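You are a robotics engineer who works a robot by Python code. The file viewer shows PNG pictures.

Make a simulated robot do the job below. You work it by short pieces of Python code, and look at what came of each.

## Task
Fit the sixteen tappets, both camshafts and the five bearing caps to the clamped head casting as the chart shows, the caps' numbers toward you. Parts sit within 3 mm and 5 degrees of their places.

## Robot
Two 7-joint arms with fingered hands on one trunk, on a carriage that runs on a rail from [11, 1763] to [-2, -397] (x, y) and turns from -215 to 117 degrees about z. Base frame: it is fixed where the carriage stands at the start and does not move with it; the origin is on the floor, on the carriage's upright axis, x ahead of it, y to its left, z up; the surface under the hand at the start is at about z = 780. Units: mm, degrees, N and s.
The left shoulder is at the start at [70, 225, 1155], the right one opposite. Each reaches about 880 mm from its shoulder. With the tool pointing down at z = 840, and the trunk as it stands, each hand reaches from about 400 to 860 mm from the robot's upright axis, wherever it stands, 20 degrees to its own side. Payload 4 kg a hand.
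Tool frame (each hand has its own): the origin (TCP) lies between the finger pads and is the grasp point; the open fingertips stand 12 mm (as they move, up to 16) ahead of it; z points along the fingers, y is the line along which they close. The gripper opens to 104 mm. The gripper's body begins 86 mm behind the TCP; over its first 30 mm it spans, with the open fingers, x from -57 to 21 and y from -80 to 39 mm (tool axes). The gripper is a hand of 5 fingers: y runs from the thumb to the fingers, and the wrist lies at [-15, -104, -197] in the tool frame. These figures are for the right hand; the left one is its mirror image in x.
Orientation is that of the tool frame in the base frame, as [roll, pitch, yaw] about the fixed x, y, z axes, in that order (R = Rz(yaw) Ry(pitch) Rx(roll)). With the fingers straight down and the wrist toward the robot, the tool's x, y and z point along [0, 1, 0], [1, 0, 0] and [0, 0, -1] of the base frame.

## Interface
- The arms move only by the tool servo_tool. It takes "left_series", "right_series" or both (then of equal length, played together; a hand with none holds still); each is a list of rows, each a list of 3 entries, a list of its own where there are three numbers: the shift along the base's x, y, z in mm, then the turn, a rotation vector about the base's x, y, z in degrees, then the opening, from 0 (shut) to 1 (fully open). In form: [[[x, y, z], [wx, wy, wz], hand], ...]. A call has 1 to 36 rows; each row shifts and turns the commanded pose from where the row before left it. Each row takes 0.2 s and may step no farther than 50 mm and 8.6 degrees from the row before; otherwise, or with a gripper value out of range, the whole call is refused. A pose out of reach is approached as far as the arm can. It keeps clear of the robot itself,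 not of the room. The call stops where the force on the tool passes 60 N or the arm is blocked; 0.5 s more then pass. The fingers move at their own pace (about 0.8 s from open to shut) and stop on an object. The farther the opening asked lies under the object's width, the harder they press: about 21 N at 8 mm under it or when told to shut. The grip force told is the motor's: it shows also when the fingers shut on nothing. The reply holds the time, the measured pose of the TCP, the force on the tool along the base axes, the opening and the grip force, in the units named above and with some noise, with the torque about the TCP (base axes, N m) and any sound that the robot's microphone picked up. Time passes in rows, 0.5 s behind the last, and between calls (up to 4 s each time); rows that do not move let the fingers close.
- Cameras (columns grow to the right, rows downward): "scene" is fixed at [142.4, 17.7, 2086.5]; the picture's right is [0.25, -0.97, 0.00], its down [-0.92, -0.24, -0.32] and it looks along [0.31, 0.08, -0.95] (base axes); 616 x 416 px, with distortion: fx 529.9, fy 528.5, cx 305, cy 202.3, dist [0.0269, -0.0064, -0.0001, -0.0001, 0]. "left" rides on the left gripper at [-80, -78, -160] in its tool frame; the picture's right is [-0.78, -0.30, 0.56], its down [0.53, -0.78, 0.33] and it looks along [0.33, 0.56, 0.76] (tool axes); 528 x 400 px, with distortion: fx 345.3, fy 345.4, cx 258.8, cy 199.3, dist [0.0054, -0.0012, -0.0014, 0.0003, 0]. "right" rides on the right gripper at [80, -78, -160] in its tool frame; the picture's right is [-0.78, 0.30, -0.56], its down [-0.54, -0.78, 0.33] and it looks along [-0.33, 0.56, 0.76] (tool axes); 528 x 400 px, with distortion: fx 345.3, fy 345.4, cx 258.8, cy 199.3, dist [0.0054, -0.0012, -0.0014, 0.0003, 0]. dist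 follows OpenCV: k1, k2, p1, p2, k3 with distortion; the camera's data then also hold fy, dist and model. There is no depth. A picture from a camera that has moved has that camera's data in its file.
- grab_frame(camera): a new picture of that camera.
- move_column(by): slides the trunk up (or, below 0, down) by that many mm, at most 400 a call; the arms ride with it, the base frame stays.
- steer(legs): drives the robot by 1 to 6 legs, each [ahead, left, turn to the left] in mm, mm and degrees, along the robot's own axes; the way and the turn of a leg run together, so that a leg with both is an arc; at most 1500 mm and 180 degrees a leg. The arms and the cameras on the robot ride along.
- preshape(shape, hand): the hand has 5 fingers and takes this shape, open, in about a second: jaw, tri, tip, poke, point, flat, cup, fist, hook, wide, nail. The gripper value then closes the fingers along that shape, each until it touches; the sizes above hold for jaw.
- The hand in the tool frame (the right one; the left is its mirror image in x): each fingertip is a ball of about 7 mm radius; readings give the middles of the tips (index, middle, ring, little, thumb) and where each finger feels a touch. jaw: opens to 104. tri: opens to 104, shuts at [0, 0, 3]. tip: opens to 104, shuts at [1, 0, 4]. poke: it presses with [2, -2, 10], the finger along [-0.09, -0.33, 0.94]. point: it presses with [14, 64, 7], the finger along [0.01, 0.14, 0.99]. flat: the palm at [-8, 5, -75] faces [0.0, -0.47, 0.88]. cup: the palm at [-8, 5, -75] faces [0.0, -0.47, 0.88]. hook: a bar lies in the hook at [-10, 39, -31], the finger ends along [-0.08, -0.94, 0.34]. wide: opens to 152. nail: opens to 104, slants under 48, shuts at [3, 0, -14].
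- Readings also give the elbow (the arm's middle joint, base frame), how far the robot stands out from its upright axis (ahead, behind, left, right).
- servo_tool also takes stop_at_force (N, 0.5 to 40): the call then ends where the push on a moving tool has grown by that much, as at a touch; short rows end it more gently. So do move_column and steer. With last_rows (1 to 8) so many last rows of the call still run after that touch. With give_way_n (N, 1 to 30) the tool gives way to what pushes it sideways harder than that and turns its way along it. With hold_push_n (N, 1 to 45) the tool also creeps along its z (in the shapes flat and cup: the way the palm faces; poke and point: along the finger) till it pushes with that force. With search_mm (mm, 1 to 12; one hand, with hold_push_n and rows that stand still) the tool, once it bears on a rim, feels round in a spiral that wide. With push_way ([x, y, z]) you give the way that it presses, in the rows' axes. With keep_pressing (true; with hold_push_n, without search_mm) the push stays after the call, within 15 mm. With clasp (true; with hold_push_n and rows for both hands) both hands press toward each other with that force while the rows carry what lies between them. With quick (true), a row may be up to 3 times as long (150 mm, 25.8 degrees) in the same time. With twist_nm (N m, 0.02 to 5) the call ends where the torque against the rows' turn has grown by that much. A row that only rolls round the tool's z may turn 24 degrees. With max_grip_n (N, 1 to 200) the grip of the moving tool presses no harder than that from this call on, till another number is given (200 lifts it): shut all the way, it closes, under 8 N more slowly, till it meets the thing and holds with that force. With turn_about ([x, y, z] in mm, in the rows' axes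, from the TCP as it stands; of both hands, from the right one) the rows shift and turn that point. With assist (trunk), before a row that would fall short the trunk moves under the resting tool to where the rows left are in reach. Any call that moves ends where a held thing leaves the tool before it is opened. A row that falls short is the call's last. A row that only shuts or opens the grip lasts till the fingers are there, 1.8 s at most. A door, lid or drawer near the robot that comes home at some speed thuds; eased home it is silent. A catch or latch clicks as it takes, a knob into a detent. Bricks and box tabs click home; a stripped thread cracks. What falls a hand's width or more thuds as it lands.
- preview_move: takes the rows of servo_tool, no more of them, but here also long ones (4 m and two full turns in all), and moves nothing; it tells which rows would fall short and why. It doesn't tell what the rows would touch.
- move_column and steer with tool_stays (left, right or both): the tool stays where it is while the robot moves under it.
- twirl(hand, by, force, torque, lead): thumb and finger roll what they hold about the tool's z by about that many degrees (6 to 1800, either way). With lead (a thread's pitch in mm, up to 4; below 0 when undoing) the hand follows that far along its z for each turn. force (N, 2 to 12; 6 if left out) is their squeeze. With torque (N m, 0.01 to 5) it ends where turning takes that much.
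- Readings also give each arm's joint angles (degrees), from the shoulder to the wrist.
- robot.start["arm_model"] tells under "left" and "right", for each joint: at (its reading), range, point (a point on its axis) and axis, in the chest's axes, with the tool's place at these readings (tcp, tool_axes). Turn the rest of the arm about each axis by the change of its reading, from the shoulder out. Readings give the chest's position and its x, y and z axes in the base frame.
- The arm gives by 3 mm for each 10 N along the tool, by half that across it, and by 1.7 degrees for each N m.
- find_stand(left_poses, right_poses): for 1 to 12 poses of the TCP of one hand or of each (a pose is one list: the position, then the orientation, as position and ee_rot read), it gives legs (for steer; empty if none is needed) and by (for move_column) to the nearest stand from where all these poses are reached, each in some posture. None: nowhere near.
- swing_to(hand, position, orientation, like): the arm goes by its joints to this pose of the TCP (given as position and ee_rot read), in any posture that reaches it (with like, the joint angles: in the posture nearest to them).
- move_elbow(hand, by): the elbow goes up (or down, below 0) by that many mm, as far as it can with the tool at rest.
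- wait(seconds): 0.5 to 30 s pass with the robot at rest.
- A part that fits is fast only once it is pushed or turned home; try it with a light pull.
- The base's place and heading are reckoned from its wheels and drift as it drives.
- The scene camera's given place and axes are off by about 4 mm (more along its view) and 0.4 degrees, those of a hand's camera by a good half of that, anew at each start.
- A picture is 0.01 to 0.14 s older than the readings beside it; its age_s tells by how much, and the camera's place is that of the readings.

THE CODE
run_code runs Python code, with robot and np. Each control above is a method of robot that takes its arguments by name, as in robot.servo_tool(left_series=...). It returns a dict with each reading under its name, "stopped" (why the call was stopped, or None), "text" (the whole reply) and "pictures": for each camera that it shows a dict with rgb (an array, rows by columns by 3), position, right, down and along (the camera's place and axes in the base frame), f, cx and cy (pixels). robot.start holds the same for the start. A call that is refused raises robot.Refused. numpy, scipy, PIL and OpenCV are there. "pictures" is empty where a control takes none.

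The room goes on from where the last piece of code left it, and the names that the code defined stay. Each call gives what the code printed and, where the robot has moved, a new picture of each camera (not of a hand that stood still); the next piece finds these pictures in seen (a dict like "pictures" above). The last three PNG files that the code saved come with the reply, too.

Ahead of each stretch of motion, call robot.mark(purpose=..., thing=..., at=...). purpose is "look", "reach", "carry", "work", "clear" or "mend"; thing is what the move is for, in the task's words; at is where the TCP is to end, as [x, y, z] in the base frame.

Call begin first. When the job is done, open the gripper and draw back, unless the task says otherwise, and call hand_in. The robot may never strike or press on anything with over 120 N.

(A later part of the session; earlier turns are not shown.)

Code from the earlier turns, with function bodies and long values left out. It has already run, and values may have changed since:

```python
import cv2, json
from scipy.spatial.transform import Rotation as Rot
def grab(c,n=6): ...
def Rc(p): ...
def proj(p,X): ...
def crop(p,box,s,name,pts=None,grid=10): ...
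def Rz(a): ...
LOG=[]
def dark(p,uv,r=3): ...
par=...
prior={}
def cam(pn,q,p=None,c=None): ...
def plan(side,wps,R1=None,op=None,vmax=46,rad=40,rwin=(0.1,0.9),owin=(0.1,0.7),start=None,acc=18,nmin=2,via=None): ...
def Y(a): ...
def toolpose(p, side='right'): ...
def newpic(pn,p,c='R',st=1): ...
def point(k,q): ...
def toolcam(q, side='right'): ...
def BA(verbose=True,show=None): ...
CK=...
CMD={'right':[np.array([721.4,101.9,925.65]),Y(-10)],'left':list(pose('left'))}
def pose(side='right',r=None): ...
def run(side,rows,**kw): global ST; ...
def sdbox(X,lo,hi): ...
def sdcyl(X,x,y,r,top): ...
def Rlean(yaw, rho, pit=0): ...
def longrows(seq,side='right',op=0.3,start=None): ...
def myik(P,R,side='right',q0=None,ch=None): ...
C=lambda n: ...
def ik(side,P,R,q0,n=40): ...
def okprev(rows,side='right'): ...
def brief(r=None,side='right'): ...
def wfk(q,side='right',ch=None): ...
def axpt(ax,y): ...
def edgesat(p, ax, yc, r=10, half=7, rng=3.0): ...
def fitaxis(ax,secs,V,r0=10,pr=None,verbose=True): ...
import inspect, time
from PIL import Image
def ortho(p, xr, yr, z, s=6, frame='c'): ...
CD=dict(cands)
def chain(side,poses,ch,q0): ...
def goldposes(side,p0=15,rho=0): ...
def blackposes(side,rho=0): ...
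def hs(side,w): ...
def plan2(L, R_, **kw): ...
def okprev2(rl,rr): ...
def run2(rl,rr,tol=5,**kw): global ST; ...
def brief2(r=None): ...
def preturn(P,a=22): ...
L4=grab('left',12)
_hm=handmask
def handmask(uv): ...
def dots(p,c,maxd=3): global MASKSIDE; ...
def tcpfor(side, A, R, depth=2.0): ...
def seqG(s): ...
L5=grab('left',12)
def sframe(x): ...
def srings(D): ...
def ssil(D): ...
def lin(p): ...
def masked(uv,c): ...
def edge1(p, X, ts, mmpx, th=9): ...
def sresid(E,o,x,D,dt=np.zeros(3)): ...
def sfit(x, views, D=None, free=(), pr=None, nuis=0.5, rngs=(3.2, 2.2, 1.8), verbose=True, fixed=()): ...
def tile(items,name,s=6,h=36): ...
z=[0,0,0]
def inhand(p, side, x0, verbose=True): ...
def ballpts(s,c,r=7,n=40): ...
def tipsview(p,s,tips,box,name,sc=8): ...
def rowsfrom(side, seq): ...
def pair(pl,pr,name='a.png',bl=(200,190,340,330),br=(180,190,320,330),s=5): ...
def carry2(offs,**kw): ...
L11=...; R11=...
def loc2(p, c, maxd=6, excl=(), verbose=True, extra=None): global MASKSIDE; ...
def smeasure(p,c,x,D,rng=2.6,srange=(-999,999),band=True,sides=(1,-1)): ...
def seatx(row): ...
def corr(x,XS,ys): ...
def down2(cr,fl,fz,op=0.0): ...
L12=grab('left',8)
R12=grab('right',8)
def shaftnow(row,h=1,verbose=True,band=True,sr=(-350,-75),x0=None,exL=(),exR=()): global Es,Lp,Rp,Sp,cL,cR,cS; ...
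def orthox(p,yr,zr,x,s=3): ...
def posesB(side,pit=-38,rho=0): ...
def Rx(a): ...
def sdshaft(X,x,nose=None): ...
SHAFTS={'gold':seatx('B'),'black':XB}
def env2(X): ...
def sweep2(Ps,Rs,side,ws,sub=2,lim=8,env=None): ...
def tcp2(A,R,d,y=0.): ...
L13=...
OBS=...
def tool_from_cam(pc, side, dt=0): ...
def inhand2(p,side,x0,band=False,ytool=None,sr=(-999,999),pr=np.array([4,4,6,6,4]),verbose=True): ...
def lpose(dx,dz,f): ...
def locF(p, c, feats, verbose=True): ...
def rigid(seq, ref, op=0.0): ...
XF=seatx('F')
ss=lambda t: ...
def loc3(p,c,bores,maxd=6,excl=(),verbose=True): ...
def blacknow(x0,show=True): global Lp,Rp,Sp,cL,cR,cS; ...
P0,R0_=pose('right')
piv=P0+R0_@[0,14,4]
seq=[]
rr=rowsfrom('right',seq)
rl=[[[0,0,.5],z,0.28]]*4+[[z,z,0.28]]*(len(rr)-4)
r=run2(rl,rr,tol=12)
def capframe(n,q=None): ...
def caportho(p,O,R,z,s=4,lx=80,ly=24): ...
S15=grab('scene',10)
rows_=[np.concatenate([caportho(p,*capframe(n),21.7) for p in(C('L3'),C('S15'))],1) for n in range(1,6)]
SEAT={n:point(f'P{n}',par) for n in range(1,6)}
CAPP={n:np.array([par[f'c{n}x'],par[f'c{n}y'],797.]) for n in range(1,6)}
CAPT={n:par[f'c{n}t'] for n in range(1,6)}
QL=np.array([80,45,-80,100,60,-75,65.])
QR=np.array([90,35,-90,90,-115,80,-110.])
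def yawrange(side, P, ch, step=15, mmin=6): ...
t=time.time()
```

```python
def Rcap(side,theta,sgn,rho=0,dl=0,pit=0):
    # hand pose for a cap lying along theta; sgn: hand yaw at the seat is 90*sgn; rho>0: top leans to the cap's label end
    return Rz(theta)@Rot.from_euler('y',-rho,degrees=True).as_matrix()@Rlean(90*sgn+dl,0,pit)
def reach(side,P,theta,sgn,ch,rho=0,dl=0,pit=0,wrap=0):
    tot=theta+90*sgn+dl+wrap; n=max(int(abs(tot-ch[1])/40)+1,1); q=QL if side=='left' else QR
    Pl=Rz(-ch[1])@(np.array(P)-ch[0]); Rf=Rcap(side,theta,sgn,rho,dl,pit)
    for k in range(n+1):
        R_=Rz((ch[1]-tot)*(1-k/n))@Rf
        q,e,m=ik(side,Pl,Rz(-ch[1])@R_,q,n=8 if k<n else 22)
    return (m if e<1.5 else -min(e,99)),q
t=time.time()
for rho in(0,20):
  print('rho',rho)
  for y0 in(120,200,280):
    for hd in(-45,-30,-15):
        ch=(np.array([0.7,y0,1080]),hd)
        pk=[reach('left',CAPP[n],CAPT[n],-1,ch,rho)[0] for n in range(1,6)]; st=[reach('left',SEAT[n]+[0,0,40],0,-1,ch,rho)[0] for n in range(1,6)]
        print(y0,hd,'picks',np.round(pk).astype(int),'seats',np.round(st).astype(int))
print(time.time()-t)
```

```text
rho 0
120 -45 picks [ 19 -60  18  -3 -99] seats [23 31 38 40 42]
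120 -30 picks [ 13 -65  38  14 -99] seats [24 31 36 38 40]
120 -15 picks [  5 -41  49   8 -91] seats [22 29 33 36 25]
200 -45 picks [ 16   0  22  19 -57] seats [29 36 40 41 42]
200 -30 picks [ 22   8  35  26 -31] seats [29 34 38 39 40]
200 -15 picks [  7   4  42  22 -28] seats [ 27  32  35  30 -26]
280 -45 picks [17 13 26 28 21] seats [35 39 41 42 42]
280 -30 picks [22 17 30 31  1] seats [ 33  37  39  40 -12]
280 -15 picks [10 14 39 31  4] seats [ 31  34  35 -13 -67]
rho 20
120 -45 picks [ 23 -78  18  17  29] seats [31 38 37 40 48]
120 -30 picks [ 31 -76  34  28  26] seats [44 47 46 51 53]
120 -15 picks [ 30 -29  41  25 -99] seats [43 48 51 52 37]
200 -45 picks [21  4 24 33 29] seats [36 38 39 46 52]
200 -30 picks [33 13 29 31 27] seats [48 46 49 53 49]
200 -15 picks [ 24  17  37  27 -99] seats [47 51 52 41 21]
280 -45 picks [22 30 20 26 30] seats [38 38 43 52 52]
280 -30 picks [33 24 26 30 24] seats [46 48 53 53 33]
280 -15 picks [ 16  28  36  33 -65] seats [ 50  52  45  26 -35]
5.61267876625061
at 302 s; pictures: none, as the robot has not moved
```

```python
def cappath(n,rho):
    ps=[]; th=CAPT[n]; A=CAPP[n]; B=SEAT[n]
    for P_,f in((A+[0,0,50],0),(A,0),(A+[0,0,100],0.05),(A+[0,0,190],.25),((A*2+B)/3*[1,1,0]+[0,0,1000],.5),((A+B*2)/3*[1,1,0]+[0,0,1000],.75),(B+[0,0,60],1),(B+[0,0,18],1)):
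        ps.append((P_,Rcap('left',th*(1-f),-1,rho)))
    return ps
for y0,hd in((260,-40),(280,-35),(280,-42),(300,-40)):
  for rho in(0,10):
    ch=(np.array([1.7,y0,1046.5]),hd); s_=''
    for n in range(1,6):
        m,q=reach('left',CAPP[n]+[0,0,50],CAPT[n],-1,ch,rho)
        o=chain('left',cappath(n,rho),ch,q); s_+=f' | {n}: '+' '.join(f'{m:.0f}' if e<2 else f'x{e:.0f}' for q_,e,m in o[1:])
    print(y0,hd,rho,s_)
ch=(np.array([1.7,280,1046.5]),-42)
for n in range(1,6):
    m,q=reach('left',CAPP[n]+[0,0,50],CAPT[n],-1,ch,10); o=chain('left',cappath(n,10),ch,q); print(n,o[1][0],o[3][0],o[-1][0],wfk(o[1][0],'left',ch)[2][3].round())
```

```text
260 -40 0  | 1: 25 13 4 12 21 19 29 | 2: 12 3 x11 13 25 22 30 | 3: 27 27 30 40 31 30 36 | 4: 27 16 9 24 23 32 37 | 5: x8 x6 0 13 14 x101 x98
260 -40 10  | 1: 20 11 4 15 28 32 43 | 2: 14 6 0 18 32 30 38 | 3: 23 24 30 34 32 33 40 | 4: 28 22 14 31 32 36 42 | 5: x49 x31 x6 17 20 x63 x59
280 -35 0  | 1: 21 13 8 14 25 27 29 | 2: 16 6 0 15 28 21 18 | 3: 27 28 37 34 31 31 37 | 4: 31 19 9 20 26 34 39 | 5: x9 x122 x201 2 25 13 24
280 -35 10  | 1: 23 13 8 18 22 26 34 | 2: 18 9 4 21 26 29 37 | 3: 24 24 31 33 32 36 41 | 4: 35 25 16 30 33 39 44 | 5: x14 x11 x2 14 10 x180 x177
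280 -42 0  | 1: 23 14 5 13 22 21 31 | 2: 14 5 x4 14 26 23 31 | 3: 25 26 29 39 31 30 36 | 4: 28 18 10 26 24 32 37 | 5: 0 0 0 14 14 x105 x102
280 -42 10  | 1: 22 12 5 16 28 34 44 | 2: 15 8 2 19 33 31 39 | 3: 22 22 29 32 32 33 40 | 4: 25 23 16 32 32 37 42 | 5: x38 x19 x4 17 20 x66 x62
300 -40 0  | 1: 22 15 7 15 22 31 35 | 2: 16 7 1 16 20 24 32 | 3: 24 25 34 37 30 31 37 | 4: 31 20 12 24 25 33 38 | 5: 4 4 1 14 9 x174 x170
300 -40 10  | 1: 24 14 8 19 29 30 39 | 2: 18 10 4 21 32 30 38 | 3: 22 22 29 33 31 34 40 | 4: 28 26 18 32 32 38 43 | 5: x19 x8 0 16 14 x138 x134
1 [  61.  121.  -84.  119.  123.  -91. -150.] [  66.  131.  -57.  113.  147. -110. -122.] [ 52.  95. -39.  96. 115. -71. -50.] [ 304.  716. 1125.]
2 [  87.  120. -100.   64.  129. -100. -138.] [  64.  124.  -66.   61.  138. -113. -122.] [ 67.  77. -45.  96.  99. -76. -34.] [ 294.  729. 1051.]
3 [ 64. 114. -83. 122.  51. -53.  57.] [ 72. 118. -55. 114.  89. -69.  10.] [ 79.  62. -57.  90.  90. -75. -26.] [ 338.  709. 1101.]
4 [  96.  122. -100.   82.  126.  -82. -105.] [ 80. 121. -64.  79. 130. -99. -89.] [ 85.  46. -64.  77.  85. -73. -22.] [ 284.  731. 1026.]
5 [  46.  105.  -65.  109.  106. -106. -172.] [  31.  124.  -38.   98.  140. -115. -160.] [-66. 147.  63.  58. 123. -50. -30.] [ 394.  678. 1101.]
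at 302 s; pictures: none, as the robot has not moved
```

```python
def cappath(n,rho,dl=0):
    ps=[]; th=CAPT[n]; A=CAPP[n]; B=SEAT[n]
    for P_,f in((A,0),(A+[0,0,60],0.0),(A*.9+B*.1,.25),((A*2+B)/3,.5),((A+B*2)/3,.75),(B+[0,0,60],1),(B+[0,0,18],1)):
        P_=P_.copy()
        if 0<f<1: P_[2]=970 if f<.3 else 1000
        ps.append((P_,Rcap('left',th*(1-f),-1,rho,dl)))
    return ps[::-1]
t=time.time()
for y0,hd,zt in((280,-40,1120),(280,-40,1180),(320,-45,1120),(320,-45,1180),(360,-50,1150),(320,-55,1150)):
  for rho in(0,10,20):
    ch=(np.array([1.7,y0,zt]),hd); s_=''
    for n in range(1,6):
        m,q=reach('left',SEAT[n]+[0,0,18],0,-1,ch,rho)
        o=chain('left',cappath(n,rho),ch,q); ms=[m if e<2 else -e for q_,e,m in o]; s_+=f' | {n}: seat {ms[0]:.0f} way {min(ms[1:-2]):.0f} pick {min(ms[-2:]):.0f}'
    print(y0,hd,zt,rho,s_)
print(time.time()-t)
```

```text
280 -40 1120 0  | 1: seat 44 way 15 pick 24 | 2: seat 46 way 11 pick 16 | 3: seat 47 way 29 pick 26 | 4: seat 47 way 27 pick 29 | 5: seat 43 way -52 pick 4
280 -40 1120 10  | 1: seat 46 way 16 pick 21 | 2: seat 47 way 15 pick 17 | 3: seat 53 way 24 pick 23 | 4: seat 53 way 29 pick 28 | 5: seat 50 way -6 pick -36
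280 -40 1120 20  | 1: seat 38 way 16 pick 10 | 2: seat 39 way 17 pick 17 | 3: seat 45 way 19 pick 21 | 4: seat 58 way 24 pick 21 | 5: seat 53 way 2 pick -88
280 -40 1180 0  | 1: seat 44 way 22 pick 27 | 2: seat 54 way 17 pick 6 | 3: seat 53 way 28 pick 29 | 4: seat 52 way 30 pick 19 | 5: seat 43 way 2 pick 4
280 -40 1180 10  | 1: seat 47 way 23 pick 18 | 2: seat 47 way 20 pick 16 | 3: seat 54 way 23 pick 26 | 4: seat 59 way 29 pick 17 | 5: seat 50 way 8 pick -40
280 -40 1180 20  | 1: seat 39 way 23 pick 5 | 2: seat 39 way 21 pick 21 | 3: seat 46 way 19 pick 24 | 4: seat 58 way 23 pick 19 | 5: seat 53 way 11 pick -100
320 -45 1120 0  | 1: seat 46 way 16 pick 21 | 2: seat 48 way 13 pick 18 | 3: seat 48 way 26 pick 22 | 4: seat 47 way 28 pick 28 | 5: seat 40 way -11 pick 7
320 -45 1120 10  | 1: seat 44 way 17 pick 23 | 2: seat 45 way 16 pick 19 | 3: seat 53 way 21 pick 20 | 4: seat 53 way 23 pick 21 | 5: seat 51 way 3 pick -17
320 -45 1120 20  | 1: seat 36 way 17 pick 14 | 2: seat 37 way 15 pick 16 | 3: seat 45 way 17 pick 18 | 4: seat 58 way 18 pick 15 | 5: seat 54 way 6 pick -68
320 -45 1180 0  | 1: seat 44 way 24 pick 24 | 2: seat 54 way 19 pick 17 | 3: seat 54 way 25 pick 26 | 4: seat 53 way 29 pick 18 | 5: seat 39 way 7 pick 8
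320 -45 1180 10  | 1: seat 44 way 23 pick 21 | 2: seat 45 way 19 pick 22 | 3: seat 53 way 20 pick 23 | 4: seat 59 way 23 pick 21 | 5: seat 51 way 12 pick -21
320 -45 1180 20  | 1: seat 36 way 18 pick 9 | 2: seat 38 way 14 pick 17 | 3: seat 46 way 16 pick 22 | 4: seat 59 way 17 pick 16 | 5: seat 54 way 14 pick -83
360 -50 1150 0  | 1: seat 46 way 22 pick 20 | 2: seat 52 way 18 pick 21 | 3: seat 52 way 22 pick 21 | 4: seat 51 way 23 pick 22 | 5: seat 35 way 7 pick 11
360 -50 1150 10  | 1: seat 41 way 19 pick 21 | 2: seat 44 way 13 pick 15 | 3: seat 53 way 18 pick 19 | 4: seat 56 way 18 pick 16 | 5: seat 49 way 12 pick -3
360 -50 1150 20  | 1: seat 34 way 14 pick 15 | 2: seat 36 way 8 pick 9 | 3: seat 46 way 14 pick 18 | 4: seat 60 way 12 pick 10 | 5: seat 56 way 13 pick -57
320 -55 1150 0  | 1: seat 39 way 11 pick 19 | 2: seat 48 way 12 pick 16 | 3: seat 54 way 14 pick 18 | 4: seat 53 way 15 pick 15 | 5: seat 51 way 13 pick 2
320 -55 1150 10  | 1: seat 34 way 6 pick 15 | 2: seat 40 way 7 pick 11 | 3: seat 46 way 15 pick 20 | 4: seat 57 way 9 pick 8 | 5: seat 57 way 12 pick -40
320 -55 1150 20  | 1: seat 30 way 2 pick 6 | 2: seat 32 way 2 pick 6 | 3: seat 38 way 14 pick 18 | 4: seat 50 way 4 pick 2 | 5: seat 60 way 10 pick -88
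11.290877342224121
at 302 s; pictures: none, as the robot has not moved
```

```python
robot.mark(purpose='clear',thing='black-gear camshaft',at=(CMD['right'][0]+[0,0,123]).round().tolist())
r=robot.move_column(by=123); ST=r; LOG.append(r['text'])
for s in CMD: CMD[s][0]=CMD[s][0]+[0,0,123]
CH=(np.array([0.7,119.9,r['chest position'][2]]),0.); brief2()
assert not r['stopped']
L25=grab('left',8); R25=grab('right',8)
a,b=plan2(dict(wps=[[385,585,1030]],R1=Y(-50),op=0.30),dict(wps=[[450,-130,1040]],R1=Y(0),op=0.27),rwin=(0.05,.95),vmax=46,acc=16)
ok=okprev2(a[0],b[0]); print(len(a[0]),ok)
if ok:
    robot.mark(purpose='reach',thing='bearing cap 4',at=[385,585,1030])
    r=run2(a[0],b[0]); brief2()
    S16=grab('scene',12); L26=grab('left',8)
    crop(S16,(190,60,430,210),5.5,'a.png',grid=20); crop(L25,(0,0,528,400),2.2,'b.png',grid=20); crop(L26,(0,0,528,400),2.2,'c.png',grid=20)
```

```text
stop None t 304.6
  left P [652.8, 301.5, 1057.1] [172.3, 7.8, 93.0] cmd [ 651.1  301.6 1058.8] F [0.1, -0.3, -0.4] T [0.01, 0.0, 0.02] w 27.9 g 0.0 q [87.1, 45.8, -74.9, 100.2, 55.9, -73.2, 61.7]
  right P [649.7, 71.9, 1057.2] [170.3, 9.1, 93.2] cmd [ 647.6   73.1 1057.8] F [0.2, -0.5, 0.5] T [0.0, 0.02, -0.02] w 31.0 g 0.0 q [108.4, 21.5, -103.3, 93.3, -120.7, 73.5, -108.1]
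12 True
stop None t 307.6
  left P [385.5, 585.5, 1031.6] [179.6, 0.0, 39.7] cmd [ 385.  585. 1030.] F [0.0, -0.2, -0.6] T [0.01, 0.0, 0.0] w 30.7 g 0.1 q [79.7, 103.6, -72.1, 107.0, 122.3, -71.2, -49.3]
  right P [452.4, -132.6, 1039.9] [180.0, 0.1, 90.5] cmd [ 450. -130. 1040.] F [-0.3, 0.5, 0.5] T [0.0, -0.01, -0.01] w 31.0 g 0.1 q [115.0, 71.9, -102.6, 135.6, -110.2, 76.0, -113.8]
at 308 s; pictures: scene, right, left, a.png, b.png, c.png
```

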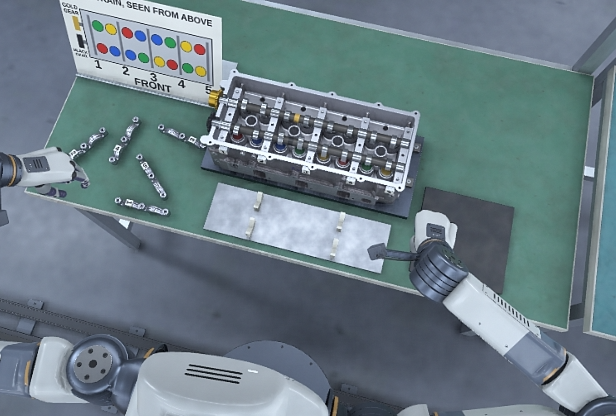

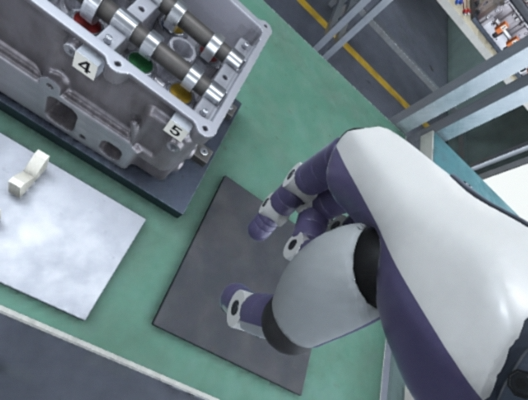

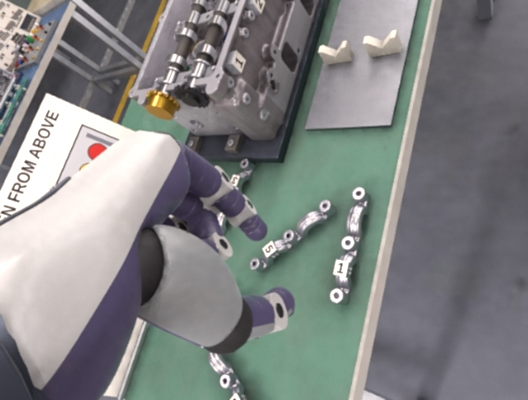

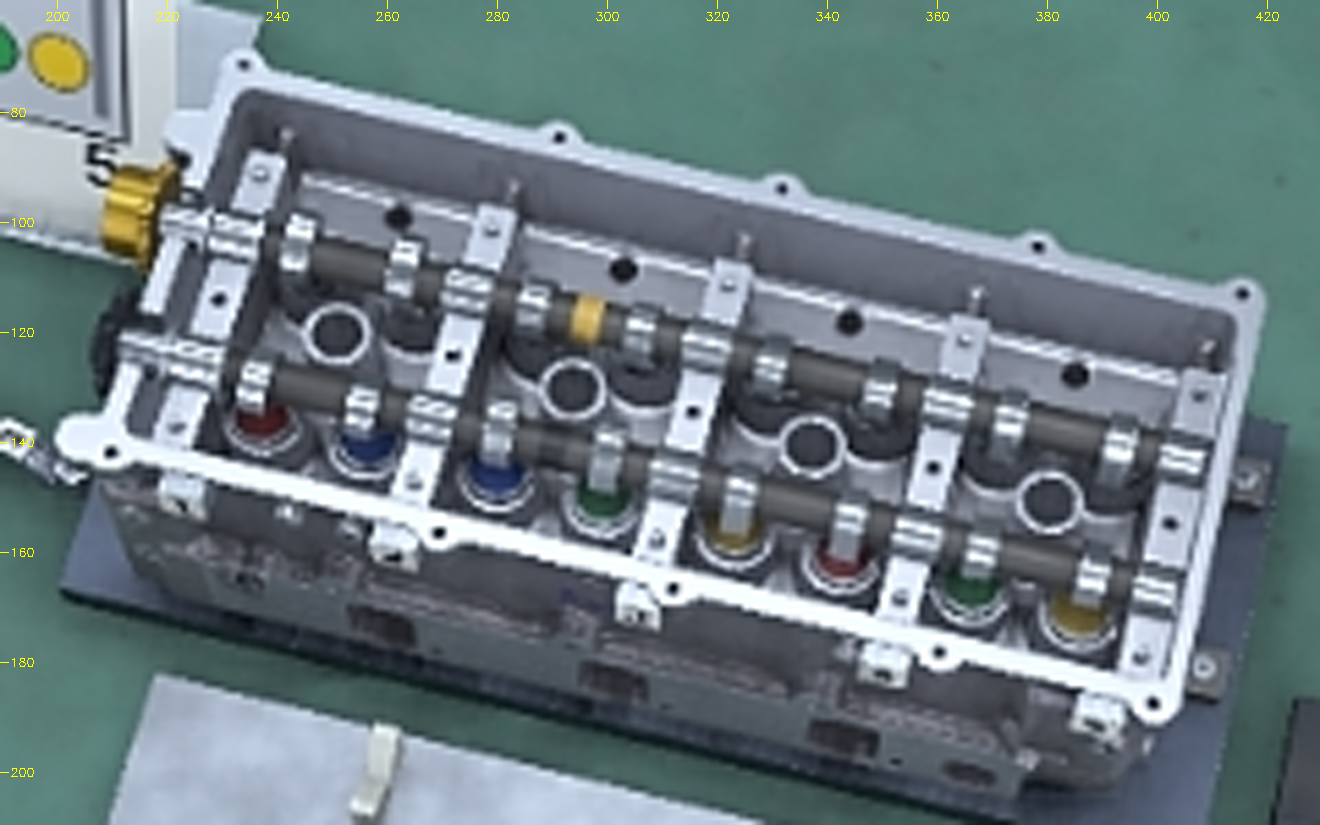

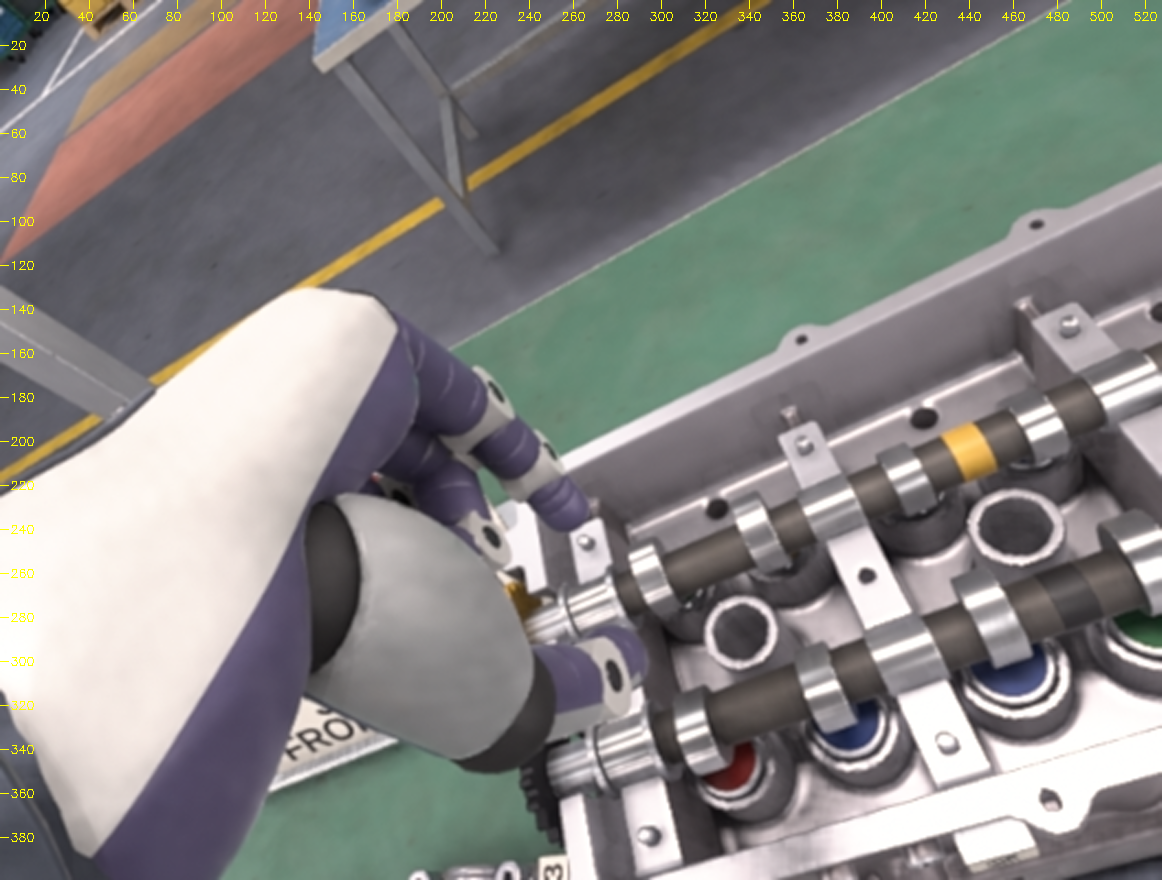

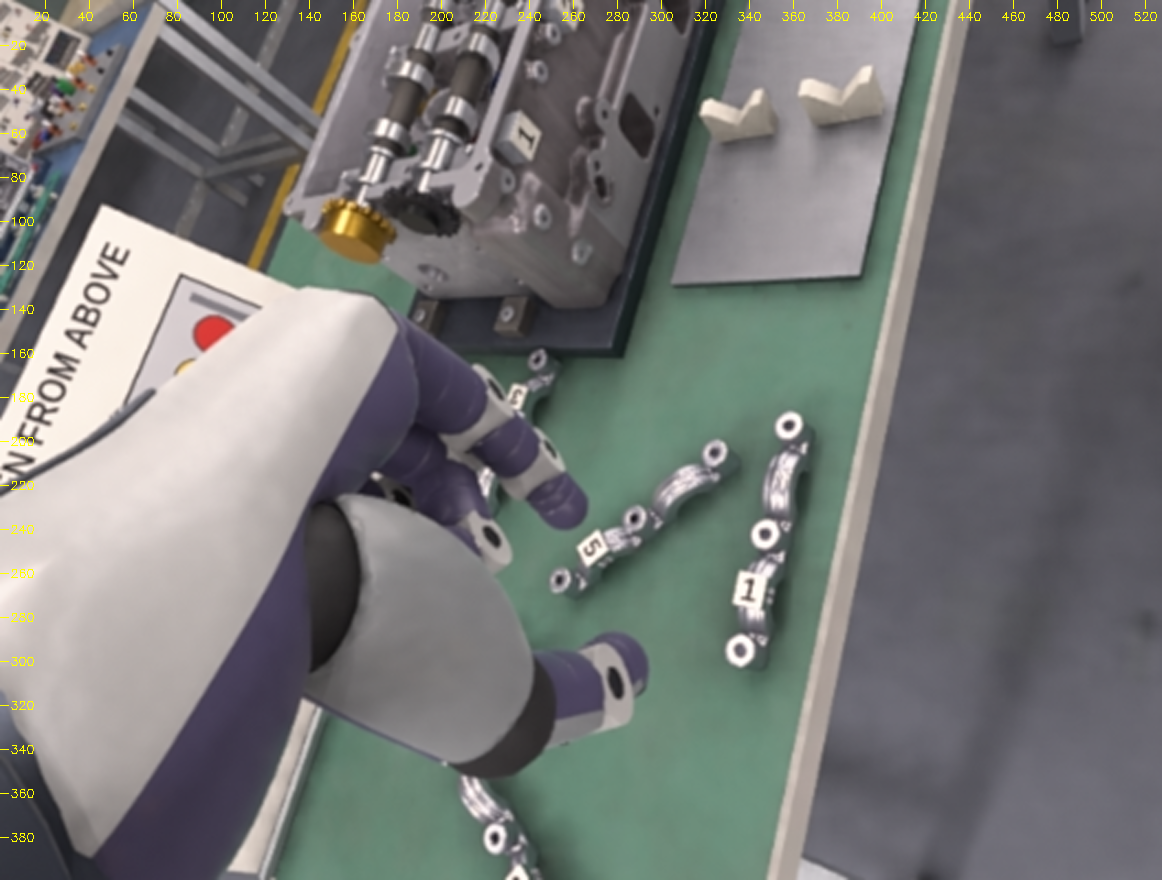

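```python
exv=[k for k in CK if k[0]=='v']
cL25=loc2(L25,'L',excl=exv+['P1'])[0]; cR25=loc2(R25,'R',excl=exv)[0]; newpic('S16',S16,'S')
for row in 'BF':
    XS=seatx(row); x,_,dt,Es=sfit(XS,[(cL25,'L',{}),(cR25,'R',{}),(C('S16'),'S',dict(band=row=='B'))],nuis=.25,rngs=(3,2.2,1.6),verbose=False); print(row,'off',(x-XS).round(2),'h at J1,J5',(axpt(x,[347,-79])[:,2]-XS[1]).round(1))
newpic('L26',L26,'L',2)
for k in('c1a','c1m','c1b','c5a','c5m','c5b','c4m'):
    uv=proj(C('L26'),point(k,par))[0]; u=dark(L26,uv,3.6); print(k,(u-uv).round(1),end='; '); OBS.append(('L26',k,u))
robot.mark(purpose='reach',thing='bearing cap 4',at=[605,383,1030])
r=robot.steer(legs=[[0,220,0],[0,0,-47]]); ST=r; LOG.append(r['text']); print(r['text'])
```

```text
loc L [-1.05 -0.43 -0.05  0.03 -0.02  0.03] ['P2', 'h1', 'h2', 'B2', 'B3', 'F2'] [0.1, -0.4, 0.1, -0.3, -0.4, -0.1, 0.1, 0.0, -0.1, 0.3, 0.2, 0.4]
loc R [ 0.54 -0.24  0.3  -0.   -0.03 -0.06] ['P3', 'P4', 'P5', 'h2', 'B2', 'B3', 'F3'] [0.0, 0.0, 0.2, 0.1, -0.0, -0.0, -0.0, -0.8, 0.0, 0.3, -0.0, 0.1, -0.1, -0.1]
B off [-0.63  0.67 -3.6   7.53  0.83] h at J1,J5 [ 2.2 -1.1]
F off [-0.48  0.95 -1.77  6.67 -0.41] h at J1,J5 [ 2.3 -0.6]
c1a [1.3 1.2]; c1m [1.3 0.9]; c1b [1.5 0.8]; c5a [1.1 1.2]; c5m [1.3 1. ]; c5b [1.4 0.9]; c4m [-1.6 -3.9]; time: 311.6
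left_position: [605.4, 370.1, 1031.2]
left_ee_rot: [179.6, 0.0, -7.8]
left_contact_force: [-0.2, 0.2, 0.4]
left_ft_torque: [0.02, 0.02, 0.02]
left_grip_width: 30.7
left_grasp_force: 0.1
left_shape: tip
left_fingertips: [[0.1, 23.6, 4.1], [8.2, -2.9, -47.4], [24.0, -7.4, -54.9], [36.2, -8.5, -61.7], [-0.3, -24.1, 3.2]]
left_joint angles: [79.6, 103.5, -72.0, 107.1, 122.1, -71.3, -49.1]
left_elbow: [422.6, 709.8, 1186.0]
right_position: [121.9, -162.0, 1039.7]
right_ee_rot: [-180.0, 0.1, 42.9]
right_contact_force: [-0.3, 0.8, 0.0]
right_ft_torque: [-0.01, -0.02, -0.02]
right_grip_width: 31.0
right_grasp_force: 0.1
right_shape: tip
right_fingertips: [[0.0, 21.8, 4.0], [-9.3, -4.4, -46.9], [-25.1, -7.0, -55.1], [-36.2, -7.4, -61.8], [0.1, -22.0, 2.7]]
right_joint angles: [115.0, 72.0, -102.6, 135.7, -110.1, 76.1, -113.8]
right_elbow: [-273.5, -161.6, 1219.2]
trunk travel left (down, up): [-665.0, 275.0]
robot x, y, heading: [2.2, 336.8, -47.2]
stands out: [787.0, 1292.0, 1210.0, 742.0]
chest position: [2.9, 338.7, 1170.1]
chest axes: [[0.6753, -0.7375, 0.0001], [0.7375, 0.6753, -0.0003], [0.0002, 0.0003, 1.0]]
at 312 s; pictures: scene, right, left
```

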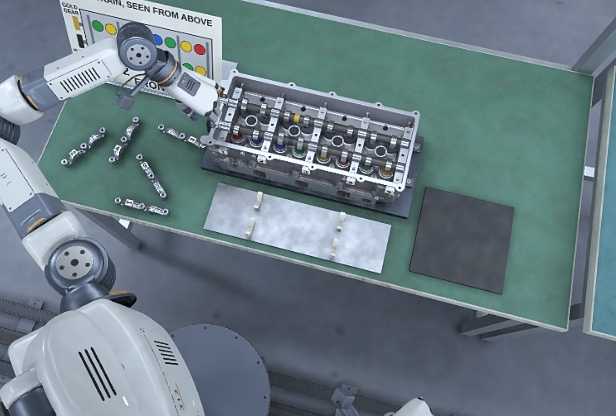

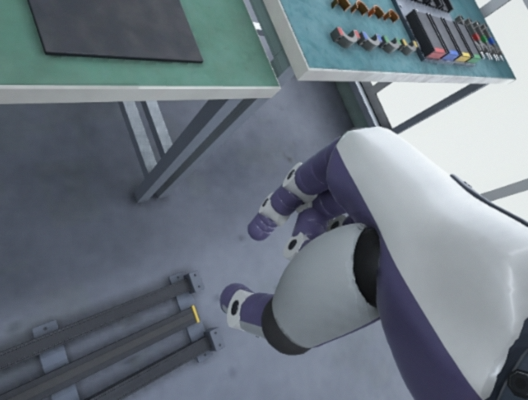

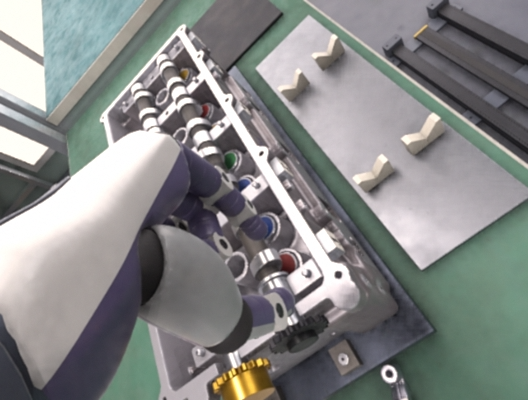

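```python
OBS[:]=[o for o in OBS if not(o[0]=='L26' and o[1]=='c4m')]
CH=(np.array([2.6,338.5,1170.1]),-47.5)
L27=grab('left',10); CMD['left']=[toolpose(L27,'left')[0]*.5+pose('left',ST)[0]*.5,Y(-97.6)]; CMD['right']=list(pose('right',ST))
for j,s in enumerate((4,4,0.4)): par[f'st3{j}']=0.; prior[f'st3{j}']=s
newpic('L27',L27,'L',3)
ks=['F1','F2','F3','F4','F5','B5','c3a']; pts=[proj(C('L27'),point(k,par))[0] for k in ks]
crop(L27,(80,0,460,400),2.6,'a.png',pts=pts,grid=20)
for k,uv in zip(ks,pts):
    d=np.linalg.norm(point(k,par)-L27['position']); u=dark(L27,uv,2.8*345/d*1.4+1.5); print(k,(u-uv).round(1),round(d))
```

```text
F1 [1.1 2.7] 271
F2 [0.4 1. ] 349
F3 [0.1 0.7] 425
F4 [2.4 1.4] 522
F5 [-5.4 -5.2] 604
B5 [-6.7 -4.3] 652
c3a [1.7 3. ] 403
at 312 s; pictures: a.png
```

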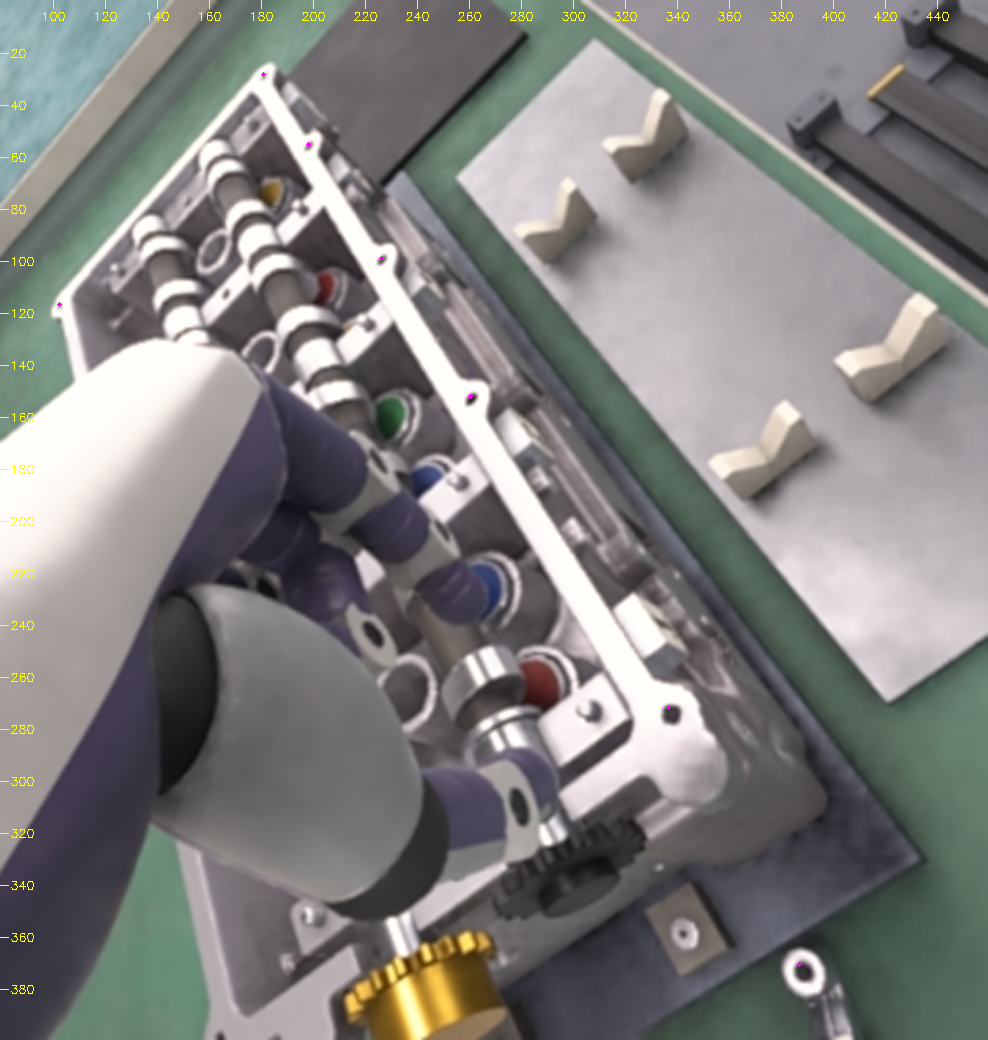

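```python
for k,r_ in(('F1',5.5),('F2',4),('F3',2.6),('c3a',4.5)):
    uv=proj(C('L27'),point(k,par))[0]; OBS.append(('L27',k,dark(L27,uv,r_)))
sd=BA(verbose=False)
print('; '.join(f'{k}={par[k]:.2f}±{sd[k]:.2f}' for k in par if k[:3] in('st2','st3') or k in('cx','cy','cz','cyaw','capz','capl')))
TCs={s:toolcam(par,s) for s in('left','right')}
def m2r(X,st=3): return Rz(-par[f'st{st}2'])@(np.array(X,float)-[par[f'st{st}0'],par[f'st{st}1'],0])
cL11=loc2(L11,'L',verbose=False)[0]; cR11=loc2(R11,'R',verbose=False)[0]; cL12=loc2(L12,'L',verbose=False)[0]; cR12=loc2(R12,'R',verbose=False)[0]
def pedframe(n): return point(f'P{n}',par),Rz(par['cyaw'])
ims=[caportho(p,*pedframe(n),0,s=8,ly=14) for p,n in((cL12,2),(cR12,4),(C('A2'),1),(C('A1'),2),(cR25,5))]
Image.fromarray(np.concatenate(ims)).save('a.png')
ims=[caportho(p,*pedframe(n),9,s=8,ly=14) for p,n in((cL12,2),(cR12,4),(C('A2'),1),(C('A1'),2),(cR25,5))]
Image.fromarray(np.concatenate(ims)).save('b.png')
Xw=point('P5',par)
for k,v in CD.items():
    d=(Xw-np.array(v['position']))
    if d@Rc(v)[2]>50 and np.linalg.norm(d)<260:
        uv=proj(v,Xw)[0]
        if 0<uv[0]<528 and 0<uv[1]<400 and not _hm(uv): print(k,uv.round(),np.linalg.norm(d).round())
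```

```text
cx=680.52±0.33; cy=131.92±0.32; cz=930.41±0.43; cyaw=-0.33±0.05; capz=802.18±0.77; capl=63.09±0.14; st20=-0.47±0.48; st21=0.34±0.70; st22=-0.07±0.06; st30=-0.40±1.19; st31=-1.93±1.55; st32=-0.03±0.12
y3_A [367. 359.] 220.0
y3_I [381. 356.] 214.0
y3_Z [362. 358.] 227.0
r1_A [261. 360.] 195.0
r1_I [277. 363.] 186.0
r1_Z [259. 361.] 198.0
A6 [367. 359.] 220.0
at 312 s; pictures: a.png, b.png
```

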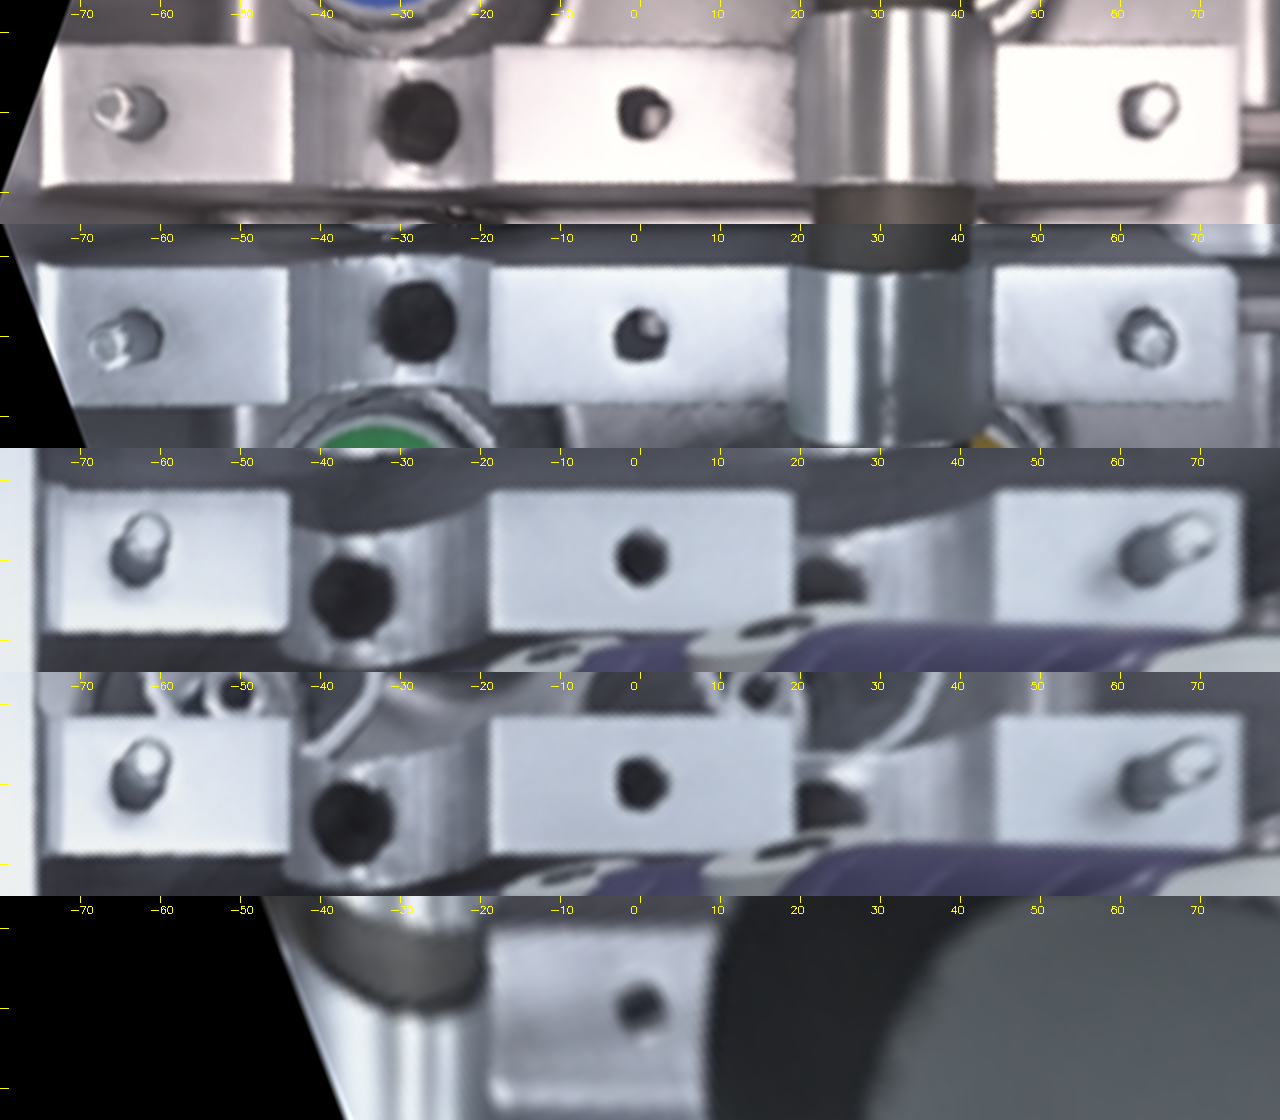

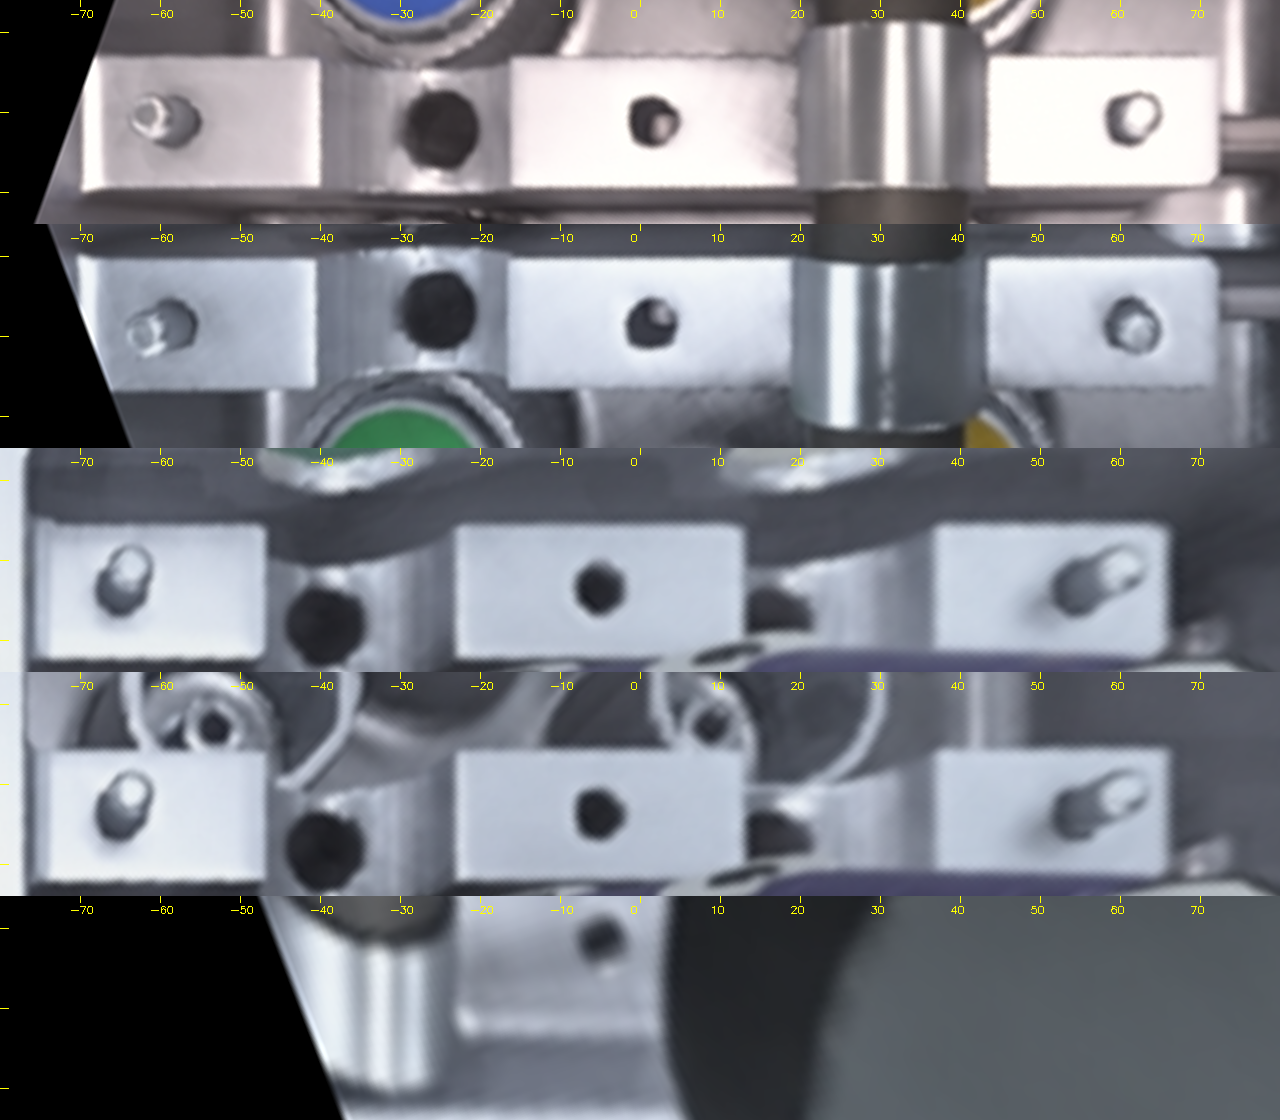

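```python
def capP(n): return np.array([par[f'c{n}x'],par[f'c{n}y'],par['capz']])
CAPT={n:par[f'c{n}t'] for n in range(1,6)}
CAPS_LEFT={1,2,3,4,5}; CAPS_ON=set()
SHAFTS['black']=seatx('F')
def env3(X):
    D=env2(X)
    for n in CAPS_LEFT|CAPS_ON:
        O,R_=capframe(n) if n in CAPS_LEFT else pedframe(n); Xl=(X-O)@R_
        D[f'cap{n}']=np.min([sdcyl(Xl,x_,0,8.5,21.7) for x_ in(-63,0,63)]+[sdbox(Xl,(s*31.5-17,-8.5,0),(s*31.5+17,8.5,26.5)) for s in(-1,1)]+[sdbox(Xl,(-63,-8.5,0),(63,8.5,10))],0)
    D['gears']=sdbox(X,(620,382,900),(740,409,958))
    return D
def tohover(n,via,R1=None,op=0.26,h=42,**kw):
    R1=Y(CAPT[n]-90) if R1 is None else R1; P1=m2r(capP(n))+[0,0,h]
    rows,Ps,Rs=plan('left',list(via)+[P1],R1,op,**kw)
    ext=longrows([(P1+[0,0,-h-4],R1)],'left',op,start=(P1,R1))
    print(len(rows),sweep2(list(Ps)+[P1+[0,0,-h-4]],list(Rs)+[R1],'left',op*107+.6,env=env3),okprev(rows+ext,'left'))
    return rows,P1
rows,P1=tohover(4,[[603,560,1005]],rad=90,acc=16)
robot.mark(purpose='reach',thing='bearing cap 4',at=P1.round().tolist())
r=run('left',rows); brief(r,'left'); print(r['left_fingertips'],r['left_joint angles'])
K4=grab('left',8); crop(K4,(200,130,460,330),5,'a.png',pts=[proj(cam('L27',{k:v for k,v in par.items() if not k.startswith('L27n')},K4,'L'),point('c4'+e,par))[0] for e in 'am'],grid=20)
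```

```text
11 {'table': (6.3, 11), 'cap4': (2.8, 11)} True
stop None | t 314.1 P [603.3, 634.6, 842.5] [179.6, 0.0, -9.4] F [-0.6, -0.1, 0.5] w 25.5 g 0.1
[[0.3, 21.1, 4.6], [8.2, -2.9, -47.4], [24.0, -7.4, -54.9], [36.2, -8.5, -61.7], [0.5, -22.2, 2.9]] [88.3, 118.8, -112.7, 80.2, 134.8, -72.4, -106.1]
at 314 s; pictures: scene, left, a.png
```

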